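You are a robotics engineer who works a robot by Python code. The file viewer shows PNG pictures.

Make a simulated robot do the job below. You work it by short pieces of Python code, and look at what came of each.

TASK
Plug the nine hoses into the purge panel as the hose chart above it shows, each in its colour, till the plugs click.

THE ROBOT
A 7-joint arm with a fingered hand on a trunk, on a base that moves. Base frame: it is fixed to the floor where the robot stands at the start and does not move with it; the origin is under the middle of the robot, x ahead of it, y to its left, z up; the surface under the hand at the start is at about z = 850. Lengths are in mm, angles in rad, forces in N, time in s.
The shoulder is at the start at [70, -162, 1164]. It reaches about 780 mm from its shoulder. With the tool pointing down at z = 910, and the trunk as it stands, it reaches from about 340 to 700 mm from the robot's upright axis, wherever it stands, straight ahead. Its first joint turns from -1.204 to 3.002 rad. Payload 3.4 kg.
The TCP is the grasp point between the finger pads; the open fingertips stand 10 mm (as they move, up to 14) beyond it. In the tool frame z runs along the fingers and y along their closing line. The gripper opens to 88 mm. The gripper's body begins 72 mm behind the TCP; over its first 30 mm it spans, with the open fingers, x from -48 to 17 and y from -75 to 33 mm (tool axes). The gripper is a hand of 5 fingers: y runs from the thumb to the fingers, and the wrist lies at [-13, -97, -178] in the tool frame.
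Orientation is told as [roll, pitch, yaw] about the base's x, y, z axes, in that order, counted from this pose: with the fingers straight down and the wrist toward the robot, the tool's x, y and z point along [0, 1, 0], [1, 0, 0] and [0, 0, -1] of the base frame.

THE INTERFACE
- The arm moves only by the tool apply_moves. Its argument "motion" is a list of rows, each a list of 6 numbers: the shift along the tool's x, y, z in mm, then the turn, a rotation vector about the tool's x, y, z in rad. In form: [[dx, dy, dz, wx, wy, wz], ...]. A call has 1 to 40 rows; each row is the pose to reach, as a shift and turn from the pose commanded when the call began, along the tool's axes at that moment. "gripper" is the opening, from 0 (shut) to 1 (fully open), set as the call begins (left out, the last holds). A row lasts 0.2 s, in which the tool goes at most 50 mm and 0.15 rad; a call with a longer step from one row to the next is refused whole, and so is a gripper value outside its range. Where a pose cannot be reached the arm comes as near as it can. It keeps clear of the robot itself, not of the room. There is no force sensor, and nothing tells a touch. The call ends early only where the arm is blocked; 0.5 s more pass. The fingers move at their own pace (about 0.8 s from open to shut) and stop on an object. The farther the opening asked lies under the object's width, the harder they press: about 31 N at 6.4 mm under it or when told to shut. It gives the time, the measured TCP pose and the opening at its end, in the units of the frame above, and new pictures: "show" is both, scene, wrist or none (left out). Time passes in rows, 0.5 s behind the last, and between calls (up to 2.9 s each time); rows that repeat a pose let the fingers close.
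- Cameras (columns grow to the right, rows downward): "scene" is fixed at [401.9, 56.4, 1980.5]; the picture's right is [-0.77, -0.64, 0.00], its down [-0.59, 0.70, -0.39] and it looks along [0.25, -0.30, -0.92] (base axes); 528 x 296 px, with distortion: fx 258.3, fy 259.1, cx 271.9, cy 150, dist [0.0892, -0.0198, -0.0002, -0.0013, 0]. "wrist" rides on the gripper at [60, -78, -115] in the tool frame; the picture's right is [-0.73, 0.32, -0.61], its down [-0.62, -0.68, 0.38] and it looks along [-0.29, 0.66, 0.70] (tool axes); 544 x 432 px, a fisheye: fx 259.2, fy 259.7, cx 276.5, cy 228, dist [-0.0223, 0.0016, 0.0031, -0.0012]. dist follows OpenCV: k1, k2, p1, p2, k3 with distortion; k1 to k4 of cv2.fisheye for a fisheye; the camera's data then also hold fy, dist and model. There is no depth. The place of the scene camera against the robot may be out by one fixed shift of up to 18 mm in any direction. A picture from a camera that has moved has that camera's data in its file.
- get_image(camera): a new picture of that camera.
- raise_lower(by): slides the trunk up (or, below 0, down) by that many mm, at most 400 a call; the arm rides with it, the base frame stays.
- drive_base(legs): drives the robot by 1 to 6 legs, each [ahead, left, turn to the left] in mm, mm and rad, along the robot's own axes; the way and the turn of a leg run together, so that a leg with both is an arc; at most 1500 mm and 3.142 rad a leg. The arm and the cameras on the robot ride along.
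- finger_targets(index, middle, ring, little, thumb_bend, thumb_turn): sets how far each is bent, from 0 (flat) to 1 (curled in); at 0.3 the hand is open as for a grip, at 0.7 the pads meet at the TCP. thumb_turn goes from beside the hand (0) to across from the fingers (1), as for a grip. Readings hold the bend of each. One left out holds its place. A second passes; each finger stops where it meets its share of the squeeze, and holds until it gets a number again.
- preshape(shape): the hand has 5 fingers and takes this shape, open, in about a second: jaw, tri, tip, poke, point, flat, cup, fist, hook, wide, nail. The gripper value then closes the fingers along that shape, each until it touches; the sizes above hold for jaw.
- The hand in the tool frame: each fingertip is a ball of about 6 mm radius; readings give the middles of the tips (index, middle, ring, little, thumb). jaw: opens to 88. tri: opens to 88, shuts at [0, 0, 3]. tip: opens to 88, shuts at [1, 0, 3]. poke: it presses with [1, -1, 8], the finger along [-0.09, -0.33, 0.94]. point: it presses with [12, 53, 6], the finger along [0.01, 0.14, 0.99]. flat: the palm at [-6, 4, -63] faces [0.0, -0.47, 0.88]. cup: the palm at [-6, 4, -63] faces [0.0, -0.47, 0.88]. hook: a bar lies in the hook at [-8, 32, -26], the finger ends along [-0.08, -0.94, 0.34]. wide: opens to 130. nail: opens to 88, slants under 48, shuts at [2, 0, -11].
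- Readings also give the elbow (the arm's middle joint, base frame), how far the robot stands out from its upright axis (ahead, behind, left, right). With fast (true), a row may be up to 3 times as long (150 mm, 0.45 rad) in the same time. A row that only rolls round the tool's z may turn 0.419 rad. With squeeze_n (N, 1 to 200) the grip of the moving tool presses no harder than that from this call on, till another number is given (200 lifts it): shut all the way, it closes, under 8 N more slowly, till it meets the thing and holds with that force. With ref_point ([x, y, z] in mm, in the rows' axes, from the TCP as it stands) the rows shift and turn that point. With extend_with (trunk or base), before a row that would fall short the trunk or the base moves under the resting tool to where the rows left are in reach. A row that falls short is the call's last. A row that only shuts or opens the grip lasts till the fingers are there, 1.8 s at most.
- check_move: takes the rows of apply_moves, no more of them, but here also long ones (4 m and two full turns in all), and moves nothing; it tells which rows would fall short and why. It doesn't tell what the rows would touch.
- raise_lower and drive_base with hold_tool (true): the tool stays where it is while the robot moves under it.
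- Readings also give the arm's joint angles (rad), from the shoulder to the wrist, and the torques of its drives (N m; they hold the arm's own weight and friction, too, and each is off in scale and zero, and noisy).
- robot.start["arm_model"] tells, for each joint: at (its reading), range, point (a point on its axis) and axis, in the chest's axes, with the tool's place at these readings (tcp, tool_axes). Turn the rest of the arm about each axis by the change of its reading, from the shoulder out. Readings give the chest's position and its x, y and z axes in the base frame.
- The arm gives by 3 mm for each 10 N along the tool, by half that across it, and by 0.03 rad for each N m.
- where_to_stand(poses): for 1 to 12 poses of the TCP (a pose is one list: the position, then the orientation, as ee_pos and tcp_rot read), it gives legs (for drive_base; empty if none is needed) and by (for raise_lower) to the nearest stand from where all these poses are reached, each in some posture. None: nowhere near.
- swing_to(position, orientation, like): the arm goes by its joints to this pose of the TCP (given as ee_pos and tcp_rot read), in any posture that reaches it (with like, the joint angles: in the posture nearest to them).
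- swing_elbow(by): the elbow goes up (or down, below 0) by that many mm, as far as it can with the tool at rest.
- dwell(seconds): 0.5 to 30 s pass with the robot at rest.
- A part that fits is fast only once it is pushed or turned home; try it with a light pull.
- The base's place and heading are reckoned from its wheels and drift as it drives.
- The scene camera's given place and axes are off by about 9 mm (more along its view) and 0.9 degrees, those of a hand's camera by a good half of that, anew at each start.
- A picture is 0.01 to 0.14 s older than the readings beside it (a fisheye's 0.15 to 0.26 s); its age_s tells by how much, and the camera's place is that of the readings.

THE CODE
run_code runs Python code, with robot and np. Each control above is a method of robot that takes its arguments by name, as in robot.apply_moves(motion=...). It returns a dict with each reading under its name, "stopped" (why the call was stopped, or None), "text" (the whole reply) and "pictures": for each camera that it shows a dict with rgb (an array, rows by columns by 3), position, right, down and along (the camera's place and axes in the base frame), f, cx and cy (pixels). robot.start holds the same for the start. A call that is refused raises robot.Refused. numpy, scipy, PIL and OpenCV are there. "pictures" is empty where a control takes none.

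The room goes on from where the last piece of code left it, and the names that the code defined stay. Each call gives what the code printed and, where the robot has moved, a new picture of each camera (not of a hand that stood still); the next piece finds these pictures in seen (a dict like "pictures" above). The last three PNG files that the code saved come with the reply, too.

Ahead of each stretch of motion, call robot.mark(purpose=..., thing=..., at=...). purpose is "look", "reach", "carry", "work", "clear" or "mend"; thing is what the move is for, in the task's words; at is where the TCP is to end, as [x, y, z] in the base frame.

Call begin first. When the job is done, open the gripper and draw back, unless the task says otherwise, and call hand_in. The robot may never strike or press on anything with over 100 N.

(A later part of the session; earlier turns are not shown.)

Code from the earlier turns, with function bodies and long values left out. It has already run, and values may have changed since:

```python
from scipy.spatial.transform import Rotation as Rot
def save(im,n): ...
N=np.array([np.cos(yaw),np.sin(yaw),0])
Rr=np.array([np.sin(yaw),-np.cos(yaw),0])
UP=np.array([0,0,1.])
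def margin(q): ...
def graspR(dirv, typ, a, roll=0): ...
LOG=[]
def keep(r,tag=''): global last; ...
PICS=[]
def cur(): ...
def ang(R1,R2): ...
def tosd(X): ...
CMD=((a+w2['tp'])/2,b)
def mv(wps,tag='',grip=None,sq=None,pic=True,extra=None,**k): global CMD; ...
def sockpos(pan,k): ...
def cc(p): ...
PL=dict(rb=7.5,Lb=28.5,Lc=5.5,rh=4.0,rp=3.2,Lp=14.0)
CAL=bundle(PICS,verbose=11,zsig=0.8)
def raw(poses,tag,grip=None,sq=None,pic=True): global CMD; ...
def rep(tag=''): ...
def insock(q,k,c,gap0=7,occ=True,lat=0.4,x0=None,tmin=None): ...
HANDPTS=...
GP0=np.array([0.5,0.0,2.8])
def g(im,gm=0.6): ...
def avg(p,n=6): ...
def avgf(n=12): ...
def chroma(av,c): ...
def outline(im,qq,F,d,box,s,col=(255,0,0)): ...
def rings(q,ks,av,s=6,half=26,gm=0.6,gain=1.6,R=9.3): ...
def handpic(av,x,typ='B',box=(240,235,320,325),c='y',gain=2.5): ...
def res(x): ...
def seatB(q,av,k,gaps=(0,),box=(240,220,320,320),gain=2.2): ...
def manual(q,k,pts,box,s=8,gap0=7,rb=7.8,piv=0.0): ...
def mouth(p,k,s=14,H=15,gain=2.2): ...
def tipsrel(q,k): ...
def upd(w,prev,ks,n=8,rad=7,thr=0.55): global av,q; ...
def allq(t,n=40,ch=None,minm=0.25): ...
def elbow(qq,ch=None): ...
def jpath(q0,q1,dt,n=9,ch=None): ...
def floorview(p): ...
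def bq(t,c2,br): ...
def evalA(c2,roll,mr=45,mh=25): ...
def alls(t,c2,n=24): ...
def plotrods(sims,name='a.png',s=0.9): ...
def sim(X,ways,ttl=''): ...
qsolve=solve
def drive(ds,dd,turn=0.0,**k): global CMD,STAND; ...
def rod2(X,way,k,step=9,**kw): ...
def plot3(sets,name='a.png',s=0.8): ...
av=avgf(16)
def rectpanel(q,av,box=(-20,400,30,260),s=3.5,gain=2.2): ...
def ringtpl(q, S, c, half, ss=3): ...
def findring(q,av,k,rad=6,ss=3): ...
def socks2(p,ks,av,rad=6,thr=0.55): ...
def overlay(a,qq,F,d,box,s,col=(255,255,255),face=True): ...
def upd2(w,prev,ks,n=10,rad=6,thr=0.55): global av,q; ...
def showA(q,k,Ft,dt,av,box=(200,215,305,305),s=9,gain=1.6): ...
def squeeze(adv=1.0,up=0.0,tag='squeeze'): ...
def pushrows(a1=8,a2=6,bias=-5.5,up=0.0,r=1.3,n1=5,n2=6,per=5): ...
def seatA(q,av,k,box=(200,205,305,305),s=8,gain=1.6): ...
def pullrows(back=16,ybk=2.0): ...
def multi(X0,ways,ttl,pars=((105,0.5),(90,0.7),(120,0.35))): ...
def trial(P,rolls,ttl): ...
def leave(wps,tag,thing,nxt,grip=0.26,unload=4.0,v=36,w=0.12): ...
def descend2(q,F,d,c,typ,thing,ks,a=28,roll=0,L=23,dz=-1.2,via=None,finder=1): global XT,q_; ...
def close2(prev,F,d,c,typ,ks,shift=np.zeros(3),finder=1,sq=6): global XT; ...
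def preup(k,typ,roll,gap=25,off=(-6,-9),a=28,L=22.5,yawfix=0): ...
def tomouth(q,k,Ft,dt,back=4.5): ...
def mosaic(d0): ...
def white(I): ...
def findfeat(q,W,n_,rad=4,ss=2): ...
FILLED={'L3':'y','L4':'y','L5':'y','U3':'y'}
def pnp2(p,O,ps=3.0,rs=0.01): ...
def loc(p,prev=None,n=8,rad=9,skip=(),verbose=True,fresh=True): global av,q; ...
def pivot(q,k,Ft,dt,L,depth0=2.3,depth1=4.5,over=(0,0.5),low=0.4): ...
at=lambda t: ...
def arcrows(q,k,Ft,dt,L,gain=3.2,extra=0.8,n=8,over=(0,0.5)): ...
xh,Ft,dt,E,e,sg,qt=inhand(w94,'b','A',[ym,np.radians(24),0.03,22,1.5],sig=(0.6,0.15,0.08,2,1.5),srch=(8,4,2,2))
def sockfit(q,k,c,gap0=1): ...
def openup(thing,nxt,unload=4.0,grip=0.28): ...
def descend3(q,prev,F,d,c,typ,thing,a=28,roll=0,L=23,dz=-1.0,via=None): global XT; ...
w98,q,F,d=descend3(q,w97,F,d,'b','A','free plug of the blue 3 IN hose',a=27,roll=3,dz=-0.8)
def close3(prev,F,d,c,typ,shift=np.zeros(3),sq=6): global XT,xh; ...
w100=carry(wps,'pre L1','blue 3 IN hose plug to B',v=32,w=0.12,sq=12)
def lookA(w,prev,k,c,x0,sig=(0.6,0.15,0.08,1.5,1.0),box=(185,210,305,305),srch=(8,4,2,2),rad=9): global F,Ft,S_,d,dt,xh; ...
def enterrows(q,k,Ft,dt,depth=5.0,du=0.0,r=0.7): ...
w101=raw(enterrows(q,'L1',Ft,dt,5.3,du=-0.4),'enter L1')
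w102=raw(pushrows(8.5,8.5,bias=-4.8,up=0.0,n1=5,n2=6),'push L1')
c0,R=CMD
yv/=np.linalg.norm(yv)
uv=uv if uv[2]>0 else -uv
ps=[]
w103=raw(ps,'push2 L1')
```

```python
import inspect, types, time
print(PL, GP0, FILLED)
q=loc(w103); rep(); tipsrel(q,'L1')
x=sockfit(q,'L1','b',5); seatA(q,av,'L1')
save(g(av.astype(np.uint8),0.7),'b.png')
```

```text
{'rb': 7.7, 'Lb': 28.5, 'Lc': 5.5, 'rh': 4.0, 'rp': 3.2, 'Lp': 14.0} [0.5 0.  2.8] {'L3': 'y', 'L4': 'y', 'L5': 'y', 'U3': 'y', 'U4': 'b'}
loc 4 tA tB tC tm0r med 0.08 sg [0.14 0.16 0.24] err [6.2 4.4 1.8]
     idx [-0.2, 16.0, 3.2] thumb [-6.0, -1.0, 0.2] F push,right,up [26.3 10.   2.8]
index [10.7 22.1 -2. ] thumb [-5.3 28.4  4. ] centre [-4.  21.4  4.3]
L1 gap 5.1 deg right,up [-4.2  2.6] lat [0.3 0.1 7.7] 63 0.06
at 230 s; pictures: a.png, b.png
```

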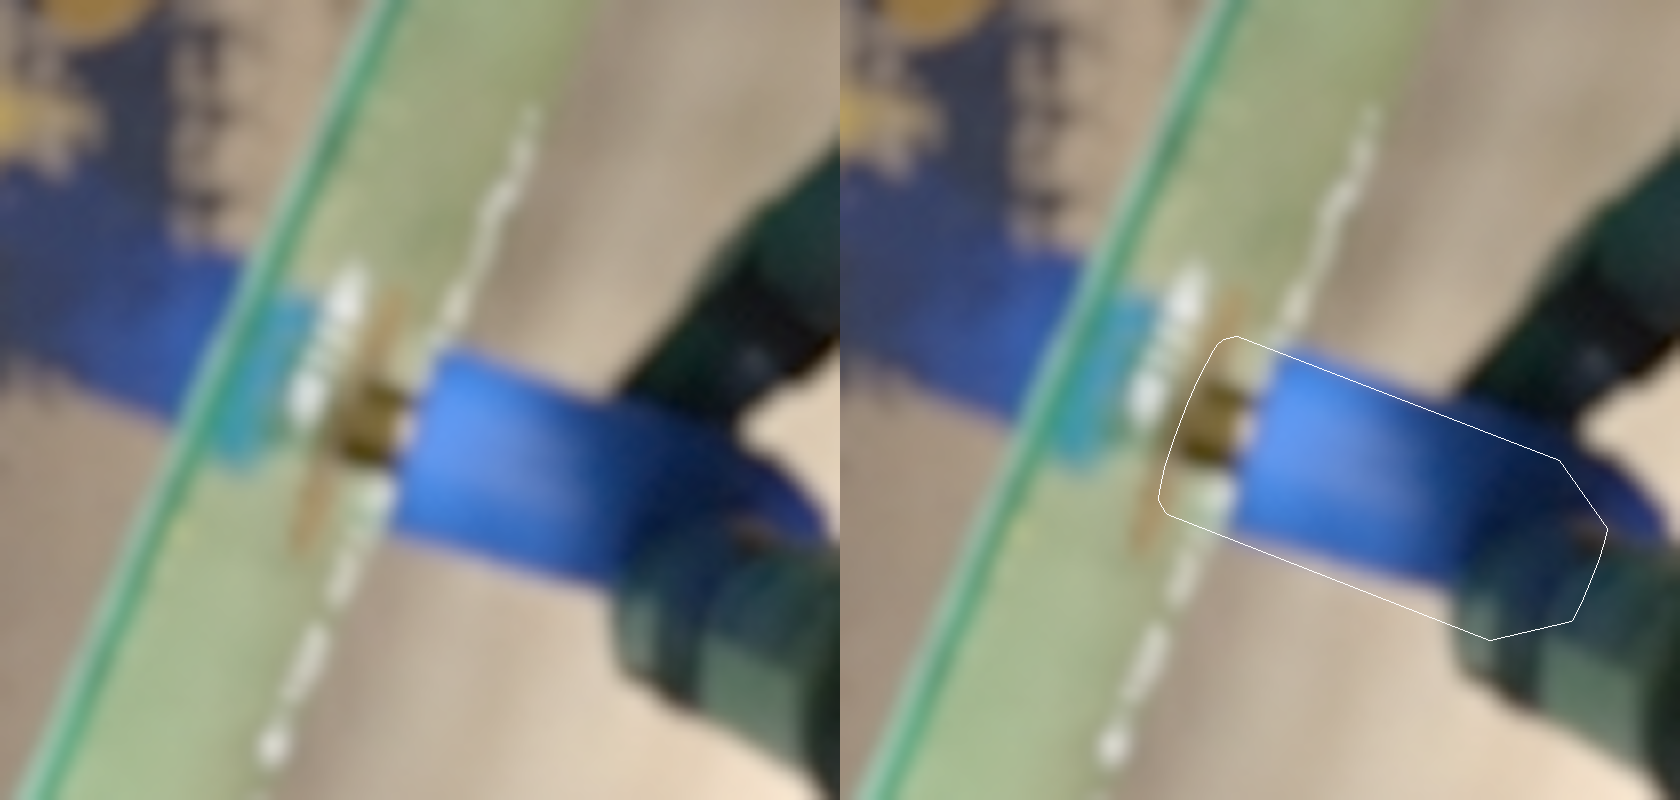

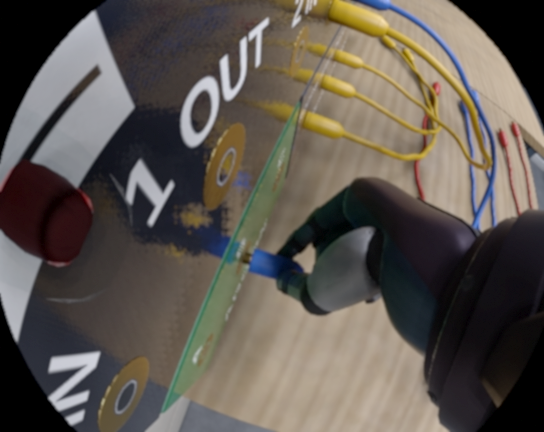

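```python
S_=sockpos(CAL['pan'],'L1'); print(tosd(S_).round(1))
for a in (28,32,35):
    for roll in (10,15,21,28):
        R=graspR(N,'A',a,roll); p=S_-N*22-R@GP0
        qq,e=qsolve((p,R),last['joint angles'])
        print(a,roll,'cam',tosd(p+R@np.array([60,-78,-115])).round(0),'q',qq.round(2),round(margin(qq),2),round(e,1),'knuck h',tosd(p+HANDPTS@R.T)[:,2].min().round())
for tag,r in LOG[-14:]:
    if 'fingertips' in r: print(tag, r['fingertips'][0], r['fingertips'][4], r['fingertips'][1], r['fingertips'][3])
print(HANDPTS)
```

```text
[64.5  0.  58.2]
28 10 cam [ 11.  25. 202.] q [ 0.98  1.   -1.38  1.   -2.35  1.25 -0.4 ] 0.16 0.0 knuck h 53.0
28 15 cam [ 23.  25. 206.] q [ 0.91  1.04 -1.26  1.03 -2.34  1.21 -0.42] 0.2 0.0 knuck h 51.0
28 21 cam [ 39.  25. 209.] q [ 0.83  1.07 -1.12  1.06 -2.3   1.16 -0.46] 0.26 0.0 knuck h 49.0
28 28 cam [ 58.  25. 211.] q [ 0.74  1.1  -1.    1.07 -2.23  1.08 -0.5 ] 0.34 0.0 knuck h 45.0
32 10 cam [ 11.  34. 201.] q [ 0.98  1.02 -1.43  1.06 -2.4   1.24 -0.28] 0.18 0.0 knuck h 52.0
32 15 cam [ 23.  34. 205.] q [ 0.91  1.05 -1.3   1.09 -2.39  1.19 -0.3 ] 0.22 0.0 knuck h 50.0
32 21 cam [ 39.  34. 209.] q [ 0.81  1.09 -1.15  1.11 -2.37  1.13 -0.33] 0.28 0.0 knuck h 46.0
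32 28 cam [ 57.  34. 211.] q [ 0.69  1.11 -0.98  1.13 -2.31  1.06 -0.38] 0.35 0.0 knuck h 41.0
35 10 cam [ 10.  41. 200.] q [ 0.98  1.03 -1.46  1.09 -2.44  1.23 -0.19] 0.19 0.0 knuck h 49.0
35 15 cam [ 23.  41. 205.] q [ 0.91  1.06 -1.34  1.12 -2.43  1.18 -0.21] 0.23 0.0 knuck h 47.0
35 21 cam [ 38.  41. 208.] q [ 0.81  1.1  -1.19  1.15 -2.41  1.12 -0.24] 0.29 0.0 knuck h 43.0
35 28 cam [ 57.  41. 210.] q [ 0.68  1.12 -1.    1.17 -2.37  1.05 -0.28] 0.37 0.0 knuck h 39.0
hook U4 [1.5, 9.5, 3.4] [2.6, -10.9, 2.0] [-7.1, -2.3, -49.0] [-30.9, -4.2, -59.4]
arc U4 [1.5, 9.5, 3.4] [1.4, -10.6, 2.1] [-7.1, -2.3, -49.0] [-30.3, -4.4, -57.7]
squeeze [1.5, 9.5, 3.4] [1.8, -8.2, 2.4] [-7.1, -2.3, -49.0] [-31.0, -4.4, -58.6]
push U4 [0.0, 12.0, 2.7] [0.4, -4.7, 1.3] [-7.1, -2.3, -49.0] [-31.0, -4.4, -58.6]
pull U4 [0.0, 12.0, 2.7] [4.8, -4.8, 1.2] [-7.1, -2.3, -49.0] [-31.0, -4.4, -58.6]
open [0.3, 18.7, 2.9] [1.0, -18.8, 2.5] [-7.4, -4.0, -41.9] [-29.5, -6.9, -55.0]
pre b1R [0.3, 18.7, 2.9] [0.1, -18.9, 3.1] [-7.0, -4.1, -39.4] [-30.1, -7.0, -52.3]
down [1.1, 18.9, 3.4] [0.1, -18.9, 3.1] [-7.0, -4.1, -39.4] [-30.1, -7.0, -52.3]
close [1.3, 11.8, 2.9] [-0.1, -10.8, 1.8] [-7.5, -3.0, -46.0] [-30.3, -7.3, -56.0]
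pre L1 [0.0, 11.8, 4.0] [-0.1, -10.4, 2.8] [-7.0, -1.9, -48.5] [-30.8, -4.9, -59.5]
enter L1 [0.9, 11.0, 3.2] [0.1, -8.8, 1.6] [-7.0, -1.9, -48.5] [-30.8, -4.9, -59.5]
squeeze [-0.7, 12.2, 3.4] [0.4, -6.2, 1.0] [-7.0, -1.9, -48.5] [-30.8, -4.9, -59.5]
push L1 [-0.5, 14.1, 3.2] [-5.0, -3.8, -0.1] [-7.0, -1.9, -48.5] [-31.5, -5.3, -60.4]
push2 L1 [-0.2, 16.0, 3.2] [-6.0, -1.0, 0.2] [-7.0, -1.9, -48.5] [-31.5, -5.3, -60.4]
[[   0.   20.    5.]
 [   0.  -20.    5.]
 [  20.   40.  -40.]
 [ -48.   40.  -30.]
 [ -48.    0.  -20.]
 [   0.  -50.  -50.]
 [  80. -100. -135.]
 [  75.  -65. -105.]
 [  50. -100. -110.]
 [ -13.  -50. -200.]
 [ -13. -140. -160.]
 [  35.  -97. -178.]
 [ -60.  -97. -178.]
 [  20.   30. -100.]
 [ -48.   30. -100.]]
at 230 s; pictures: none, as the robot has not moved
```

```python
offp=q['tp']-cur()[0]; offR=q['tR']@cur()[1].T
print(offp.round(1), Rot.from_matrix(offR).as_rotvec().round(3), (tosd(cur()[0])-tosd(CMD[0])).round(1))
R=graspR(N,'A',33,21); p=S_-N*30.5-UP*1.0-R@GP0
t=(p-offp,offR.T@R)
print((tosd(t[0])-tosd(CMD[0])).round(1), ang(t[1],CMD[1]))
robot.mark(purpose='mend',thing='blue plug in socket B',at=[float(v) for v in t[0]])
c0,R0=CMD[0].copy(),CMD[1].copy()
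u=c0-N*9+Rr*4.0
raw([(c0+(u-c0)*0.5,R0),(u,R0)],'unload',pic=False); rep()
w104=mv([t],'regrip',grip=0.27,v=6,w=0.04); rep()
q=loc(w104,w103); tipsrel(q,'L1'); x,im=insock(q,'L1','b',5); seatA(q,av,'L1')
```

```text
[ 2.5 -3.1 -0.7] [ 0.003 -0.003 -0.007] [2.7 6.3 2.5]
[ 6.7 15.5 -3. ] 0.08182207050676851
unload rows 2 stopped None err s,d,h [-0.5 -0.7  1. ] None gap 11.4 t 230.8
     idx [-0.2, 16.0, 3.2] thumb [-3.6, -2.1, -0.8] F push,right,up [7.7 3.6 3.9]
regrip rows 4 stopped None err [ 1.  -0.4  0. ] [-0.9 -1.6 -1.3] [ 0.004  0.002 -0.001] gap 23.8 q [0.614, 1.086, -0.871, 1.236, -2.491, 1.229, -0.325] t 232.0
     idx [0.3, 18.2, 2.6] thumb [-0.1, -18.4, 2.6] F push,right,up [7.8 2.6 3. ]
loc 7 tA tB tC tRI U1 U2 L0 med 0.15 sg [0.1  0.11 0.1 ] err [ 3.  -2.2  0.1]
index [16.6 30.5 -6.7] thumb [-17.7  30.8   6.2] centre [-0.4 30.2 -0.2]
L1 gap 5.0 deg right,up [-2.9  4.4] lat [0.1 0.1 7.9] 107 0.13
at 232 s; pictures: scene, wrist, a.png
```

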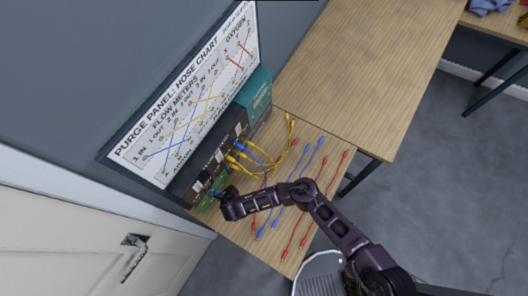

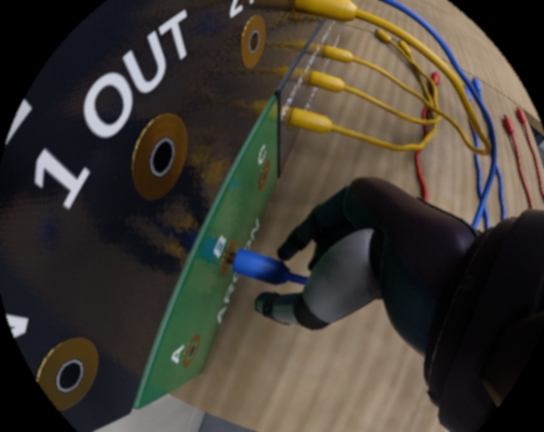

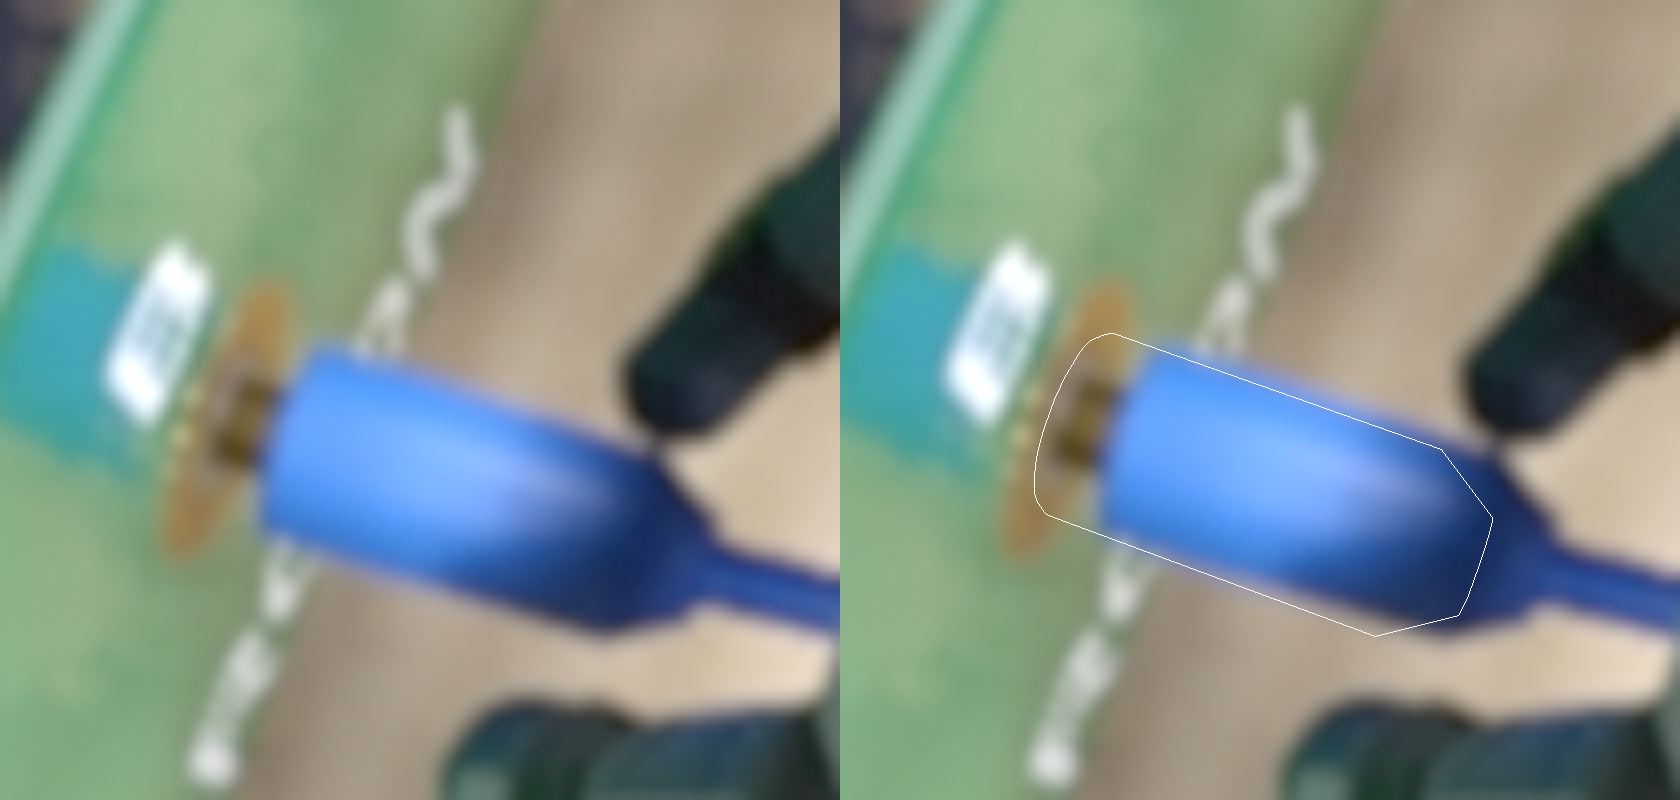

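```python
def yuv(R=None):
    R=CMD[1] if R is None else R; yv=R[:,1]-N*(R[:,1]@N); yv/=np.linalg.norm(yv); uv=np.cross(yv,N); return yv,(uv if uv[2]>0 else -uv)
def rel(q,k):
    yv,uv=yuv(); S_=sockpos(CAL['pan'],k); tp=np.array(last['fingertips']); o=[]
    for X in (tp[0],tp[4],(tp[0]+tp[4])/2,GP0):
        X=q['tp']+q['tR']@X-S_; o.append(np.round([X@yv,-X@N,X@uv],1))
    print('(y,out,u) index',o[0],'thumb',o[1],'mid',o[2],'centre',o[3]); return o
FREE=last
yv,uv=yuv(); c0,R0=CMD[0].copy(),CMD[1].copy()
robot.mark(purpose='mend',thing='blue plug in socket B',at=[float(v) for v in c0])
t=(c0-uv*1.0+yv*0.5,R0)
raw([t,t],'close',grip=0,sq=6,pic=False); rep()
c1=t[0]
w105=raw([(c1+(uv*1.2-yv*3.5+N*1.5)*u,R0) for u in (0.25,0.5,0.75,1.0,1.0,1.0)],'squeeze',grip=0,sq=200); rep()
q=loc(w105,w104); rel(q,'L1'); x,im=insock(q,'L1','b',5); seatA(q,av,'L1')
```

```text
close rows 2 stopped None err s,d,h [ 0.1 -0.5  0.8] None gap 8.6 t 233.0
     idx [-0.2, 11.1, 4.0] thumb [-0.2, -12.0, 2.9] F push,right,up [1.  0.6 1.1]
squeeze rows 6 stopped None err s,d,h [-0.1  2.6 -6.3] [ 0.6  2.4 -5.7] gap 6.2 t 234.4
     idx [1.7, 0.0, 0.1] thumb [-3.3, 3.8, -3.1] F push,right,up [  3.4  -0.4 -14.3]
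loc 7 tA tB tC tRI tTI U1 L0 med 0.16 sg [0.12 0.12 0.14] err [ 1.6 -0.9 -5.7]
(y,out,u) index [-2.6 30.5 -3.2] thumb [ 1.2 36.4 -3.2] mid [-0.7 33.4 -3.2] centre [-2.6 30.  -6.1]
L1 gap 5.1 deg right,up [-4.6 -7.3] lat [0.3 0.1 8. ] 76 0.05
at 234 s; pictures: scene, wrist, a.png
```

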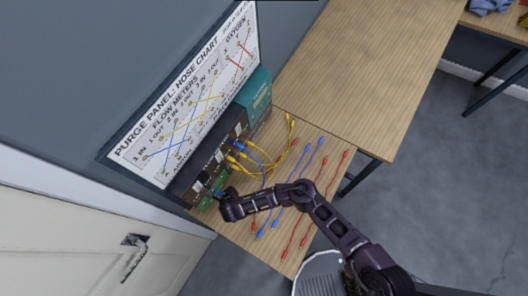

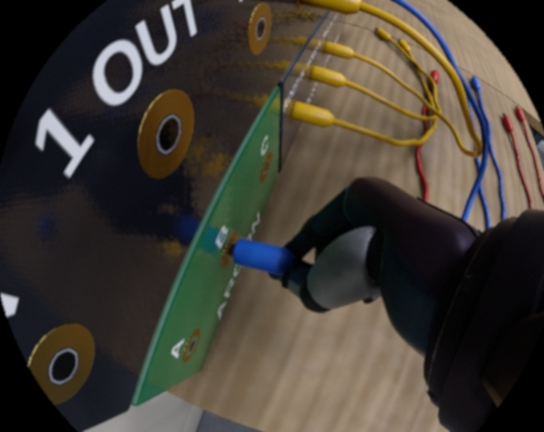

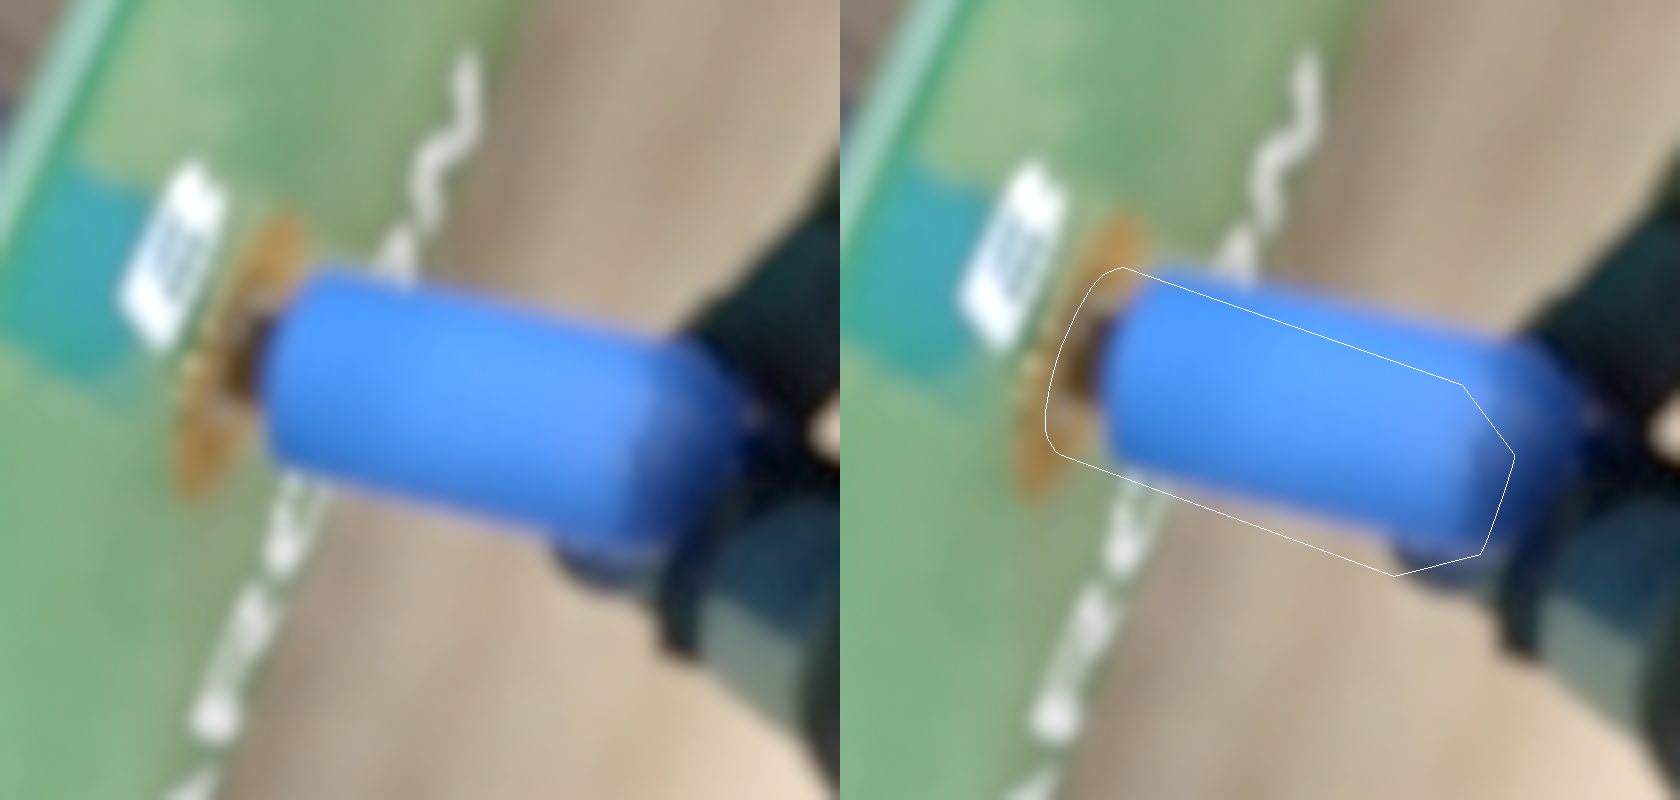

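```python
print(type(PICS), len(PICS))
P_=PICS if isinstance(PICS,list) else list(PICS.values())
print(P_[-1].keys())
import re
for p in P_:
    tag=p.get('tag','')
    try:
        qq=cc(p)
    except Exception as e: print(tag,e); continue
    X=qq['tp']+qq['tR']@GP0
    ks=[r_+str(i) for r_ in 'UL' for i in range(9)]; ds=[np.linalg.norm(X-(sockpos(CAL['pan'],k)-N*28)) for k in ks]; k=ks[int(np.argmin(ds))]
    if min(ds)>16: continue
    yv,uv=yuv(qq['tR']); v=X-sockpos(CAL['pan'],k); tp=p.get('tips')
    e=(qq['tp']-p['cmd'][0]) if 'cmd' in p else np.zeros(3)
    print(tag.ljust(12),k,'A' if qq['tR'][:,0]@N>0 else 'B','y,out,u',np.round([v@yv,-v@N,v@uv],1),'err',np.round([e@yv,-e@N,e@uv],1),None if tp is None else (np.array(tp)[0].tolist(),np.array(tp)[4].tolist()), np.abs(p.get('dp',np.zeros(6))).max()>0)
```

```text
<class 'list'> 109
dict_keys(['position', 'right', 'down', 'along', 'f', 'cx', 'cy', 'fy', 'dist', 'model', 'age_s', 'rgb', 'tag', 'stand', 'tp', 'tR', 'tips', 'cmd', 'obs', 'dp', 'O'])
near L5      L5 A y,out,u [-0.3 36.5  0.7] err [0.2 0.7 0.9] ([1.5, 12.3, 2.4], [1.0, -9.3, 1.0]) True
enter L5     L5 A y,out,u [-1.6 31.1  0.3] err [1.1 3.2 0.9] ([1.5, 12.3, 2.4], [0.4, -9.7, 1.5]) True
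push L5      L5 A y,out,u [-2.6 22.2  2.4] err [0.1 8.3 3.1] ([-1.0, 12.7, 1.5], [-3.7, -7.7, -0.4]) True
push2 L5     L5 A y,out,u [-3.3 17.2  1.2] err [-0.1  8.3  3.1] ([1.2, 12.6, 2.3], [-7.5, -6.8, -1.0]) True
pull L5      L5 A y,out,u [-2.3 21.3  0.2] err [ 0.9 -3.5  2. ] ([2.3, 12.4, 2.6], [-4.4, -6.9, -0.8]) True
open L5      L5 A y,out,u [-1.8 24.8 -1.8] err [1.4 0.9 0. ] ([0.9, 18.8, 2.2], [-0.4, -20.1, 2.4]) True
regrip L5    L5 A y,out,u [-1.  28.9 -1.8] err [ 0.7 -0.8 -1.3] ([-0.5, 18.5, 4.0], [-0.4, -20.1, 2.4]) True
square L5    L5 A y,out,u [ 1.1 32.3 -3.3] err [ 3.4  2.6 -4.3] ([2.8, -3.1, -1.2], [-5.4, 3.6, -4.4]) True
open2 L5     L5 A y,out,u [-1.4 30.2  1.1] err [ 0.1  0.5 -0.4] ([-0.1, 21.6, 4.5], [0.2, -21.9, 2.4]) True
regrip2 L5   L5 A y,out,u [ 5.4 31.5 -5.2] err [1.7 1.9 2.7] ([0.6, 20.0, 3.9], [-0.6, -20.9, 3.0]) True
regrip3 L5   L5 A y,out,u [ 1.9 30.1 -7.5] err [2.6 2.3 1.2] ([0.6, 20.0, 3.9], [-0.6, -20.9, 3.0]) True
regrip3 L5   L5 A y,out,u [ 1.9 30.1 -7.5] err [2.6 2.3 1.2] ([0.6, 20.0, 3.9], [-0.6, -20.9, 3.0]) True
close2 L5    L5 A y,out,u [ 1.2 29.1 -6.1] err [2.2 1.3 1.8] ([4.0, -8.0, -2.4], [-3.5, 5.8, -4.5]) True
near L4      L4 A y,out,u [-0.5 41.  -0.4] err [ 1.  -0.2  2.6] ([1.7, 10.0, 3.5], [1.6, -12.1, 2.1]) True
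enter L4     L4 A y,out,u [-0.2 30.7 -0.9] err [1.6 2.7 1.3] ([1.7, 10.0, 3.5], [-2.3, -11.1, 1.9]) True
push L4      L4 A y,out,u [-0.3 26.3  0.3] err [1.9 5.3 1.6] ([-0.2, 10.5, 3.6], [-2.3, -9.7, 1.0]) True
wiggle L4    L4 A y,out,u [-1.3 25.1  1. ] err [2.6 5.6 1.9] ([-0.2, 10.5, 3.6], [-1.2, -8.7, 1.3]) True
wiggle2 L4   L4 A y,out,u [-3.6 17.5  1.9] err [2.3 5.9 3.2] ([-0.5, 13.4, 2.7], [-2.7, -7.5, 0.0]) True
pull L4      L4 A y,out,u [-3.5 21.4  0.7] err [ 1.  -5.1  1.5] ([0.5, 11.3, 2.7], [1.1, -9.3, 1.0]) True
near L3      L3 A y,out,u [-0.2 39.1  0.7] err [ 0.4 -0.6  1.5] ([1.0, 9.6, 3.6], [3.5, -12.1, 1.8]) True
ease         L3 A y,out,u [-0.3 40.3  1.1] err [ 0.3 -1.5  2. ] ([1.0, 9.6, 3.6], [1.7, -12.2, 2.6]) True
enter L3     L3 A y,out,u [-0.2 33.1 -0.9] err [ 0.8 -0.5  1.2] ([1.3, 11.6, 2.7], [0.8, -12.7, 1.8]) True
push L3      L3 A y,out,u [-3.1 20.5  0.8] err [0.7 6.4 2.4] ([-0.6, 13.0, 3.3], [-7.3, -7.2, 0.1]) True
wiggle L3    L3 A y,out,u [-3.8 19.4  0.7] err [2.3 5.3 2.8] ([0.9, 14.6, 2.8], [-7.7, -5.4, -0.3]) True
slide back   L3 A y,out,u [-0.6 28.6  0.7] err [ 0.5 -3.4  2. ] ([1.1, 10.8, 4.8], [-0.7, -11.6, 1.9]) True
push2 L3     L3 A y,out,u [-3.4 20.4  2.8] err [0.7 4.4 2.7] ([0.2, 14.3, 2.8], [-10.1, -5.0, -1.0]) True
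fork L3      L3 A y,out,u [-0.9 31.6 -1. ] err [1.2 0.1 1.2] ([-0.1, 11.1, 4.2], [-0.9, -12.4, 3.2]) True
push3 L3     L3 A y,out,u [-3.9 27.8 -0.1] err [0.8 4.4 1.5] ([0.2, 13.9, 4.2], [-4.1, -6.7, 0.8]) True
push4 L3     L3 A y,out,u [-5.3 23.6  0.5] err [1.5 6.2 2.2] ([0.2, 13.9, 4.2], [-1.7, -6.2, 1.0]) True
pull L3      L3 A y,out,u [-4.5 24.   0.3] err [-1.1 -5.4  2. ] ([1.4, 14.1, 3.4], [-4.1, -5.9, 1.1]) True
near L5      L5 B y,out,u [-0.4 38.4  0.3] err [-5.8  2.7 -3.9] ([1.6, 12.1, 3.8], [1.1, -11.8, 2.1]) True
enter L5     L5 B y,out,u [ 0.6 29.   0.4] err [-4.9  2.8 -3.8] ([1.6, 12.1, 3.8], [2.1, -10.2, 2.4]) True
push L5      L5 B y,out,u [-3.8 21.5  1.2] err [-5.4 10.3 -3. ] ([0.4, 15.1, 2.7], [7.7, -3.8, -1.5]) True
loosen       L5 B y,out,u [-1.4 32.2  1.3] err [-6.   1.6 -3.3] ([-0.4, 18.1, 3.9], [0.1, -18.1, 1.7]) True
pinch L5     L5 B y,out,u [ 1.  31.9 -1.8] err [-5.8  1.3 -4. ] ([1.1, 10.3, 3.6], [0.6, -13.0, 1.3]) True
push L5      L5 B y,out,u [-1.4 25.7  0. ] err [-5.1  9.5 -3.1] ([-0.1, 13.8, 2.9], [5.1, -7.1, -0.9]) True
push2 L5     L5 B y,out,u [-4.8 20.5 -0.6] err [-4.7  6.3 -3.8] ([1.0, 13.7, 3.0], [0.7, -7.0, -0.3]) True
pull L5      L5 B y,out,u [-4.5 24.  -1.5] err [-6.8 -1.2 -4.7] ([1.0, 13.7, 3.0], [-3.1, -7.4, 1.3]) True
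near U3      U3 A y,out,u [ -0.5  36.8 -11.4] err [ 3.  -0.   2.7] ([1.9, 8.7, 4.3], [2.3, -10.7, 1.7]) True
pivot U3     U3 A y,out,u [ 0.8 31.4  0.7] err [ 3.  -0.7  1.9] ([1.9, 8.7, 4.3], [0.6, -11.2, 2.1]) True
push U3      U3 A y,out,u [-1.3 19.7  1.8] err [6.4 2.1 1.8] ([0.3, 11.4, 3.6], [1.6, -5.2, -0.2]) True
press U3     U3 A y,out,u [-2.4 18.7  1.9] err [5.3 7.1 4.2] ([-0.2, 10.9, 2.8], [-0.3, -5.2, 0.2]) True
pull U3      U3 A y,out,u [-3.6 21.8 -0.3] err [ 3.1 -6.3  2. ] ([-0.2, 10.9, 2.8], [3.8, -5.7, 0.1]) True
pivot U4     U4 A y,out,u [ 1.9 33.   2.1] err [ 4.5 -0.7  0.7] ([1.5, 9.5, 3.4], [2.6, -10.9, 2.0]) True
arc U4       U4 A y,out,u [ 1.7 30.   3.2] err [ 3.9 -0.1  2.3] ([1.5, 9.5, 3.4], [1.4, -10.6, 2.1]) True
push U4      U4 A y,out,u [-2.2 18.5  4.3] err [5.1 5.7 4.3] ([0.0, 12.0, 2.7], [0.4, -4.7, 1.3]) True
pull U4      U4 A y,out,u [-4.2 22.7  1.9] err [ 2.  -4.6  1.9] ([0.0, 12.0, 2.7], [4.8, -4.8, 1.2]) True
enter L1     L1 A y,out,u [ 1.  34.4 -0.4] err [ 2.3 -1.4  0.3] ([0.9, 11.0, 3.2], [0.1, -8.8, 1.6]) True
push L1      L1 A y,out,u [-2.8 23.3  2.8] err [3.6 5.3 2.7] ([-0.5, 14.1, 3.2], [-5.0, -3.8, -0.1]) True
push2 L1     L1 A y,out,u [-5.2 21.4  2.6] err [5.1 4.4 3.9] ([-0.2, 16.0, 3.2], [-6.0, -1.0, 0.2]) True
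regrip       L1 A y,out,u [-0.3 30.2 -0.4] err [ 2.8 -2.2  1.2] ([0.3, 18.2, 2.6], [-0.1, -18.4, 2.6]) True
squeeze      L1 A y,out,u [-2.6 30.  -6.1] err [ 3.5 -0.9 -4.8] ([1.7, 0.0, 0.1], [-3.3, 3.8, -3.1]) True
at 234 s; pictures: none, as the robot has not moved
```

```python
yv,uv=yuv(); c0,R0=CMD[0].copy(),CMD[1].copy()
t=(c0+yv*3.8+uv*1.1,R0)
robot.mark(purpose='mend',thing='blue plug in socket B',at=[float(v) for v in t[0]])
w106=raw([(c0+yv*1.0-uv*1.0,R0),(c0+yv*2.5,R0),t],'open',grip=0.27); rep()
q=loc(w106,w104); rel(q,'L1'); x,im=insock(q,'L1','b',5); seatA(q,av,'L1')
def plugrel(x,L):
    yv,uv=yuv(); v=Rr*(x[3]-x[1]*(L+x[0]))+UP*(x[4]-x[2]*(L+x[0])); print('plug axis at len',L,'y,out,u',np.round([v@yv,x[0]+L,v@uv],1))
plugrel(x,23.5)
```

```text
open rows 3 stopped None err s,d,h [ 0.6 -0.6 -0. ] [-0.8  0.4 -0.1] gap 25.5 t 235.5
     idx [0.2, 19.1, 3.8] thumb [1.1, -21.7, 3.4] F push,right,up [-3.6 -1.1 -1. ]
loc 8 tA tB tC tRI U1 U2 L0 L1 med 0.17 sg [0.1  0.11 0.1 ] err [ 1.4 -2.7  0.2]
(y,out,u) index [18.  28.  -0.6] thumb [-22.8  27.3   0.4] mid [-2.4 27.6 -0.1] centre [-1.1 28.2  0.5]
L1 gap 6.4 deg right,up [-1.2  2.6] lat [0.1 0.1 7.8] 108 0.13
plug axis at len 23.5 y,out,u [ 1.1 29.9 -0.9]
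at 236 s; pictures: scene, wrist, a.png
```

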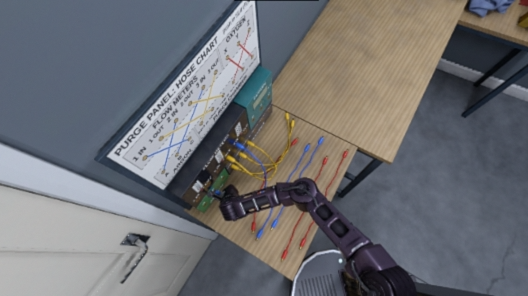

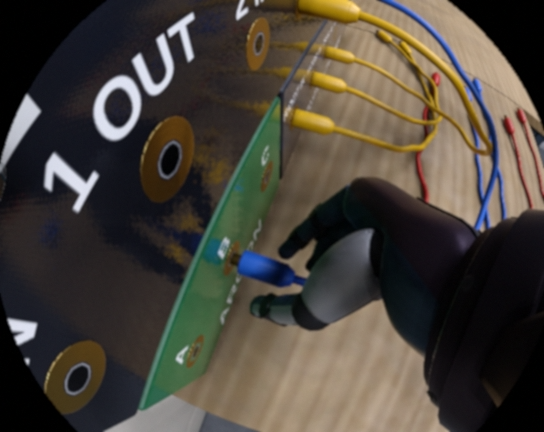

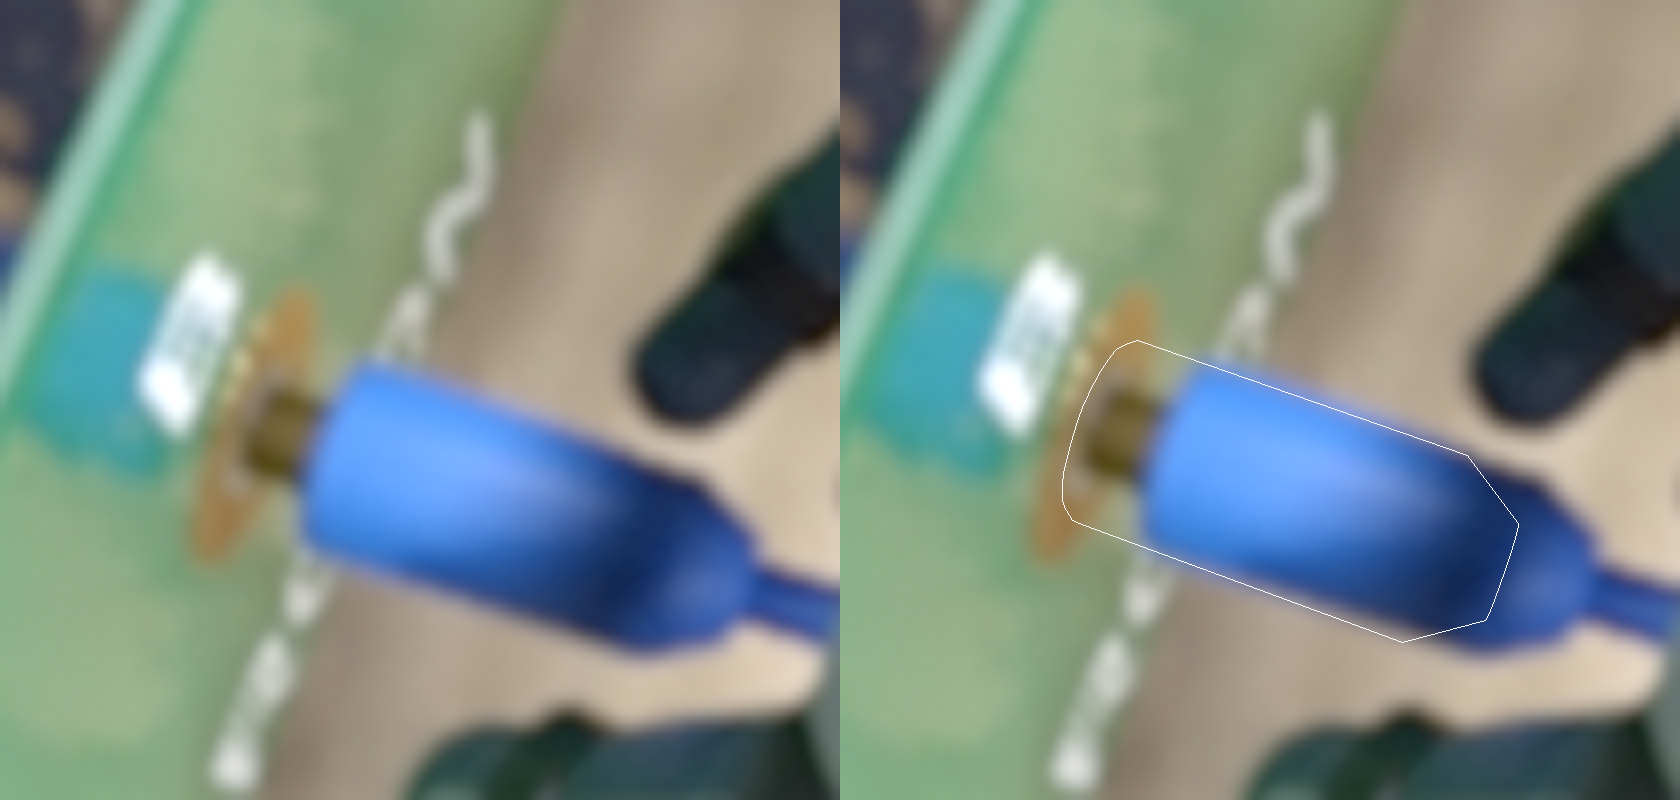

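```python
FILLED['L1']='b'; FREE=last
yv,uv=yuv(); c0,R0=CMD[0].copy(),CMD[1].copy()
t=(c0+yv*1.3+uv*0.2-N*1.0,R0)
robot.mark(purpose='mend',thing='blue plug in socket B',at=[float(v) for v in t[0]])
w107=raw([t,t],'close',grip=0,sq=7); rep()
q=loc(w107,w106); rel(q,'L1'); x,im=insock(q,'L1','b',6); seatA(q,av,'L1'); plugrel(x,23)
```

```text
close rows 2 stopped None err s,d,h [-0.5 -0.  -0.6] [-0.2  1.  -0.4] gap 11.3 t 236.5
     idx [1.7, 10.2, 3.1] thumb [-0.2, -12.4, 1.6] F push,right,up [4.2 1.5 1.6]
loc 7 tA tB tC tRI U1 U2 L0 med 0.14 sg [0.1  0.11 0.11] err [ 1.6 -2.3  0.2]
(y,out,u) index [10.7 28.5  1.1] thumb [-12.   30.8   1.4] mid [-0.7 29.7  1.2] centre [ 0.4 29.6  0.7]
L1 gap 6.5 deg right,up [-1.5  3.2] lat [ 0.1 -0.   7.9] 68 0.09
plug axis at len 23 y,out,u [ 1.5 29.5 -1.3]
at 236 s; pictures: scene, wrist, a.png
```

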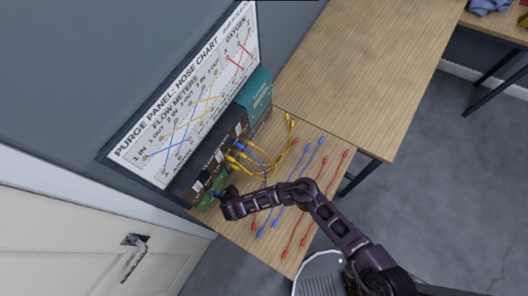

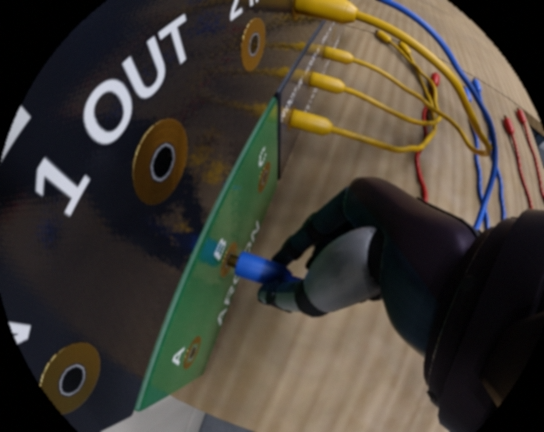

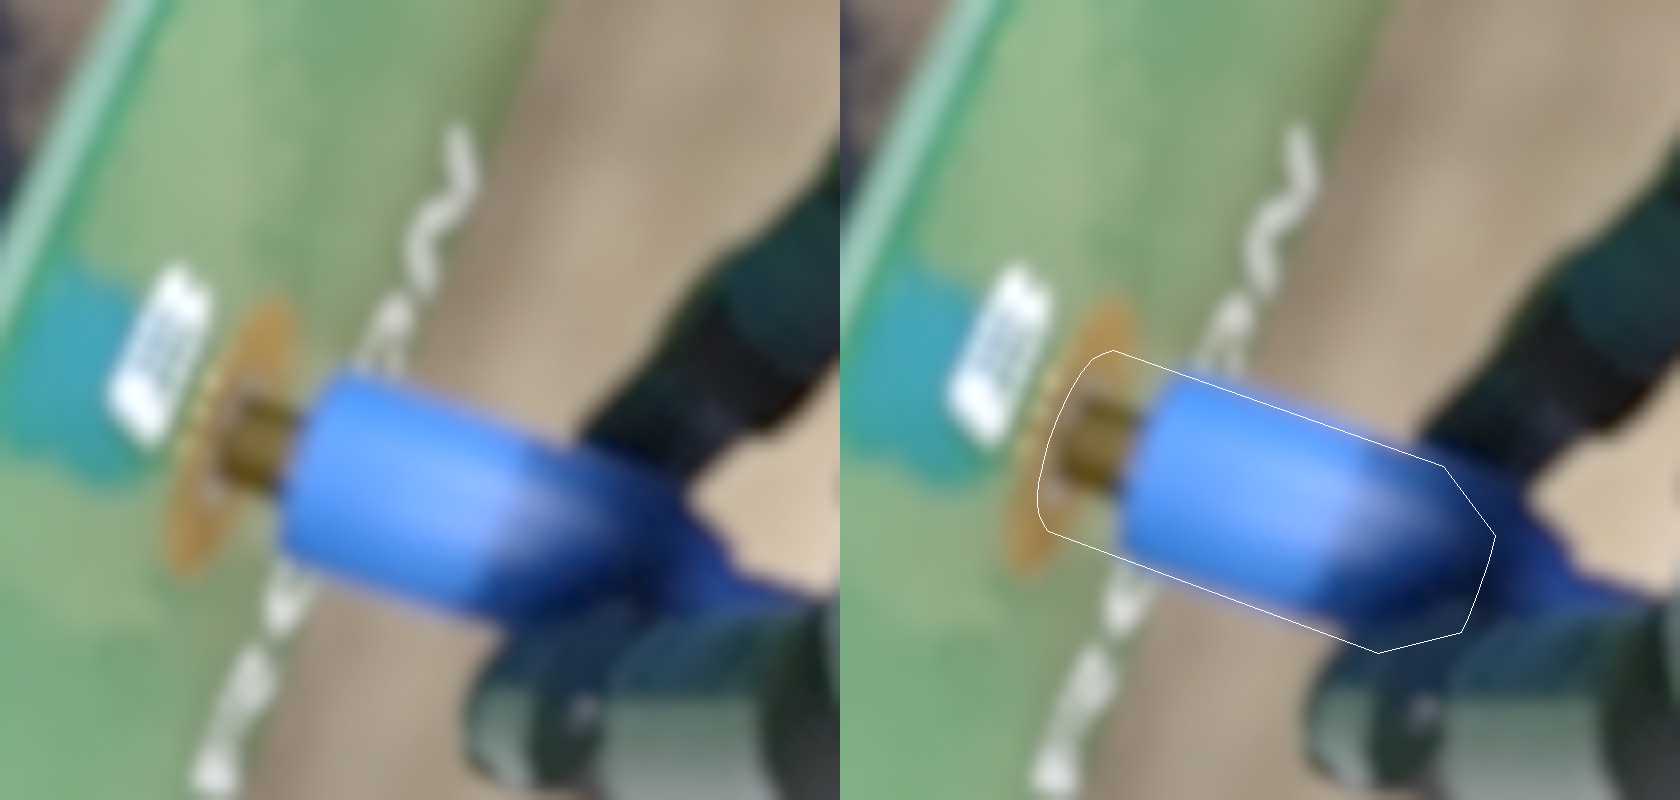

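```python
yv,uv=yuv(); c0,R0=CMD[0].copy(),CMD[1].copy()
robot.mark(purpose='work',thing='blue plug in socket B',at=[float(v) for v in c0+N*8])
w108=raw([(c0+(N*4.0-yv*2.8+uv*0.4)*u,R0) for u in (0.2,0.4,0.6,0.8,1.0)],'firm',grip=0,sq=17); rep()
q=loc(w108,w107); rel(q,'L1'); x,im=insock(q,'L1','b',5); seatA(q,av,'L1'); plugrel(x,23)
```

```text
firm rows 5 stopped None err s,d,h [ 0.7  3.4 -0.7] [ 2.   3.2 -1.2] gap 8.5 t 237.9
     idx [1.7, 10.2, 3.1] thumb [-0.3, -11.5, 1.8] F push,right,up [9.5 4.3 0.4]
loc 7 tA tB tC tRI U1 U2 L0 med 0.14 sg [0.1  0.12 0.11] err [ 3.   0.4 -0.3]
(y,out,u) index [ 9.3 27.2  1.5] thumb [-12.4  29.4   1.5] mid [-1.6 28.3  1.5] centre [-0.9 28.3  1.1]
L1 gap 6.2 deg right,up [-1.   1.2] lat [0.1 0.  7.9] 66 0.08
plug axis at len 23 y,out,u [ 0.8 29.2 -0.4]
at 238 s; pictures: scene, wrist, a.png
```

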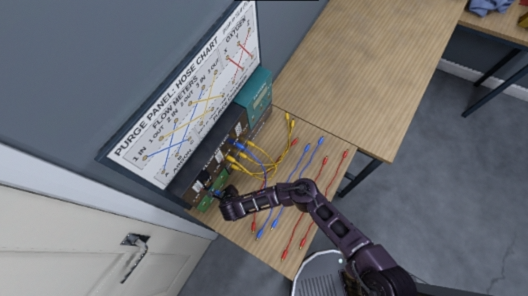

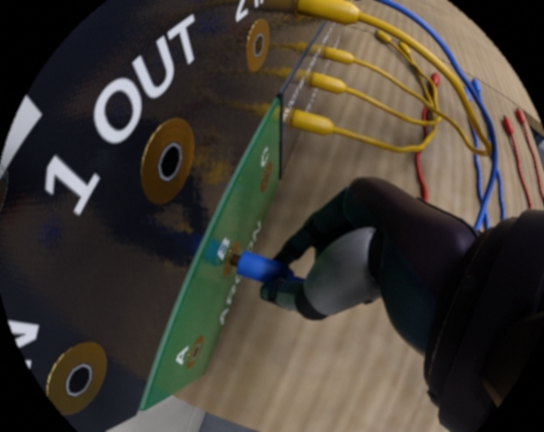

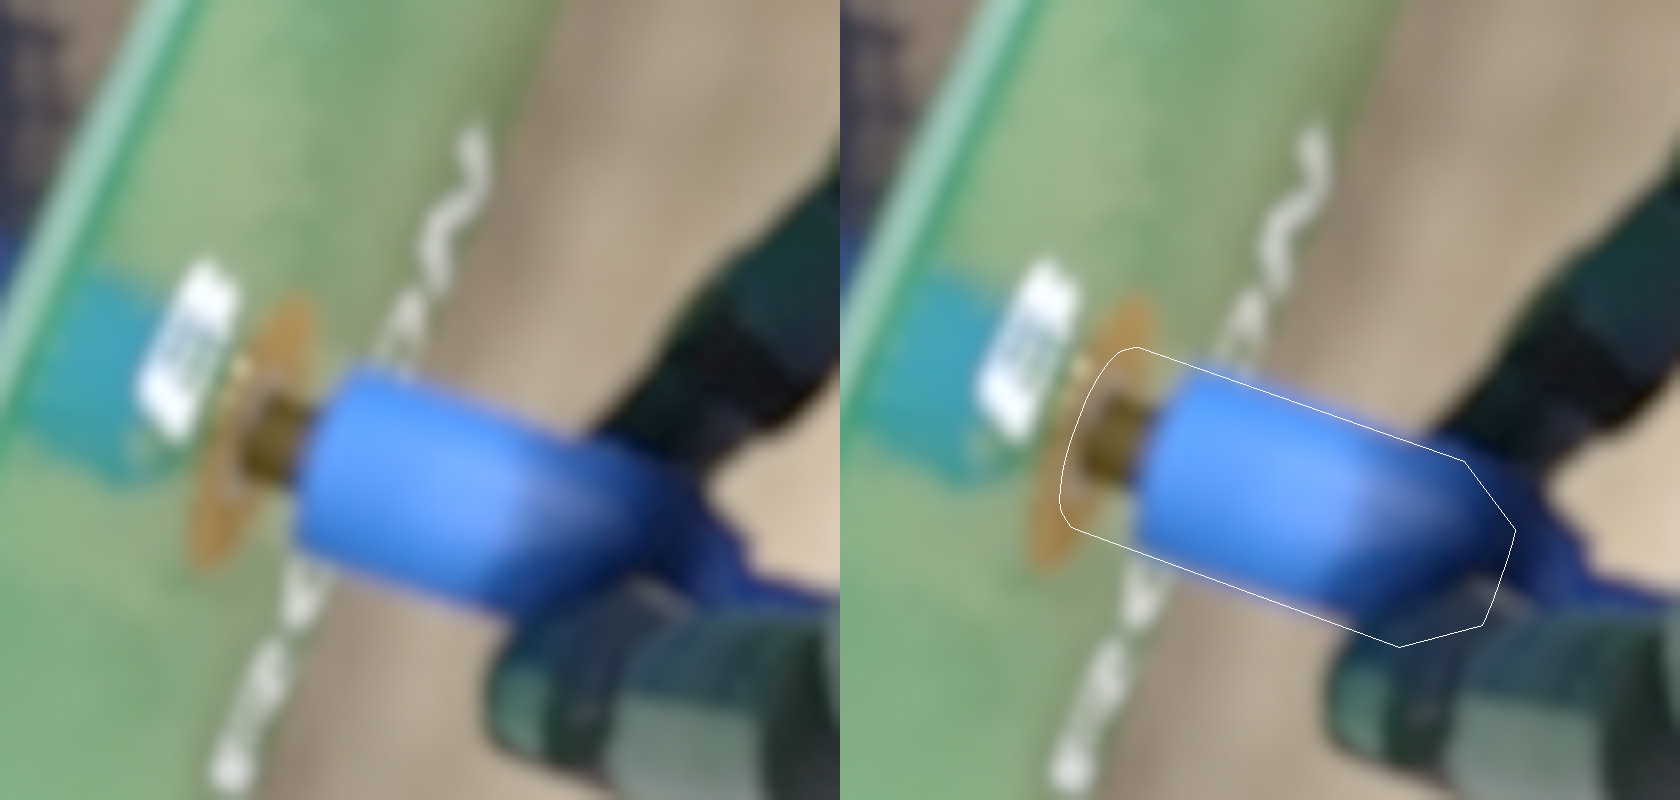

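```python
yv,uv=yuv(); c0,R0=CMD[0].copy(),CMD[1].copy()
raw([(c0+(N*1.0-yv*2.0+uv*0.2)*u,R0) for u in (0.35,0.7,1.0)],'squeeze',grip=0,sq=200,pic=False); rep()
ft=last['fingertips']
if ft[0][1]-ft[4][1]>13:
    w109=raw(pushrows(3.5,5.0,bias=-2.0,r=1.2,n1=3,n2=7),'push L1'); rep()
    q=loc(w109,w108); rel(q,'L1'); x,im=insock(q,'L1','b',2); seatA(q,av,'L1'); plugrel(x,23)
```

```text
squeeze rows 3 stopped None err s,d,h [ 1.3  2.8 -0. ] None gap 7.6 t 239.0
     idx [-0.2, 12.2, 4.1] thumb [-0.8, -8.0, 0.5] F push,right,up [10.7  3.6  0.1]
push L1 rows 10 stopped None err s,d,h [2.5 7.1 1.2] [2.2 6.9 1. ] gap 9.4 t 241.2
     idx [0.3, 14.5, 4.1] thumb [-2.8, -6.2, 0.5] F push,right,up [20.4  3.7 -1.4]
loc 6 tA tB tC tRI U1 U2 med 0.11 sg [0.13 0.13 0.13] err [ 3.9  4.6 -0.5]
(y,out,u) index [10.5 22.6  0.3] thumb [-10.2  27.    1.7] mid [ 0.1 24.8  1. ] centre [-4.  23.   1.5]
L1 gap 3.8 deg right,up [-3.3  2.5] lat [0.4 0.  7.8] 62 0.06
plug axis at len 23 y,out,u [ 2.2 26.8 -0.4]
at 241 s; pictures: scene, wrist, a.png
```

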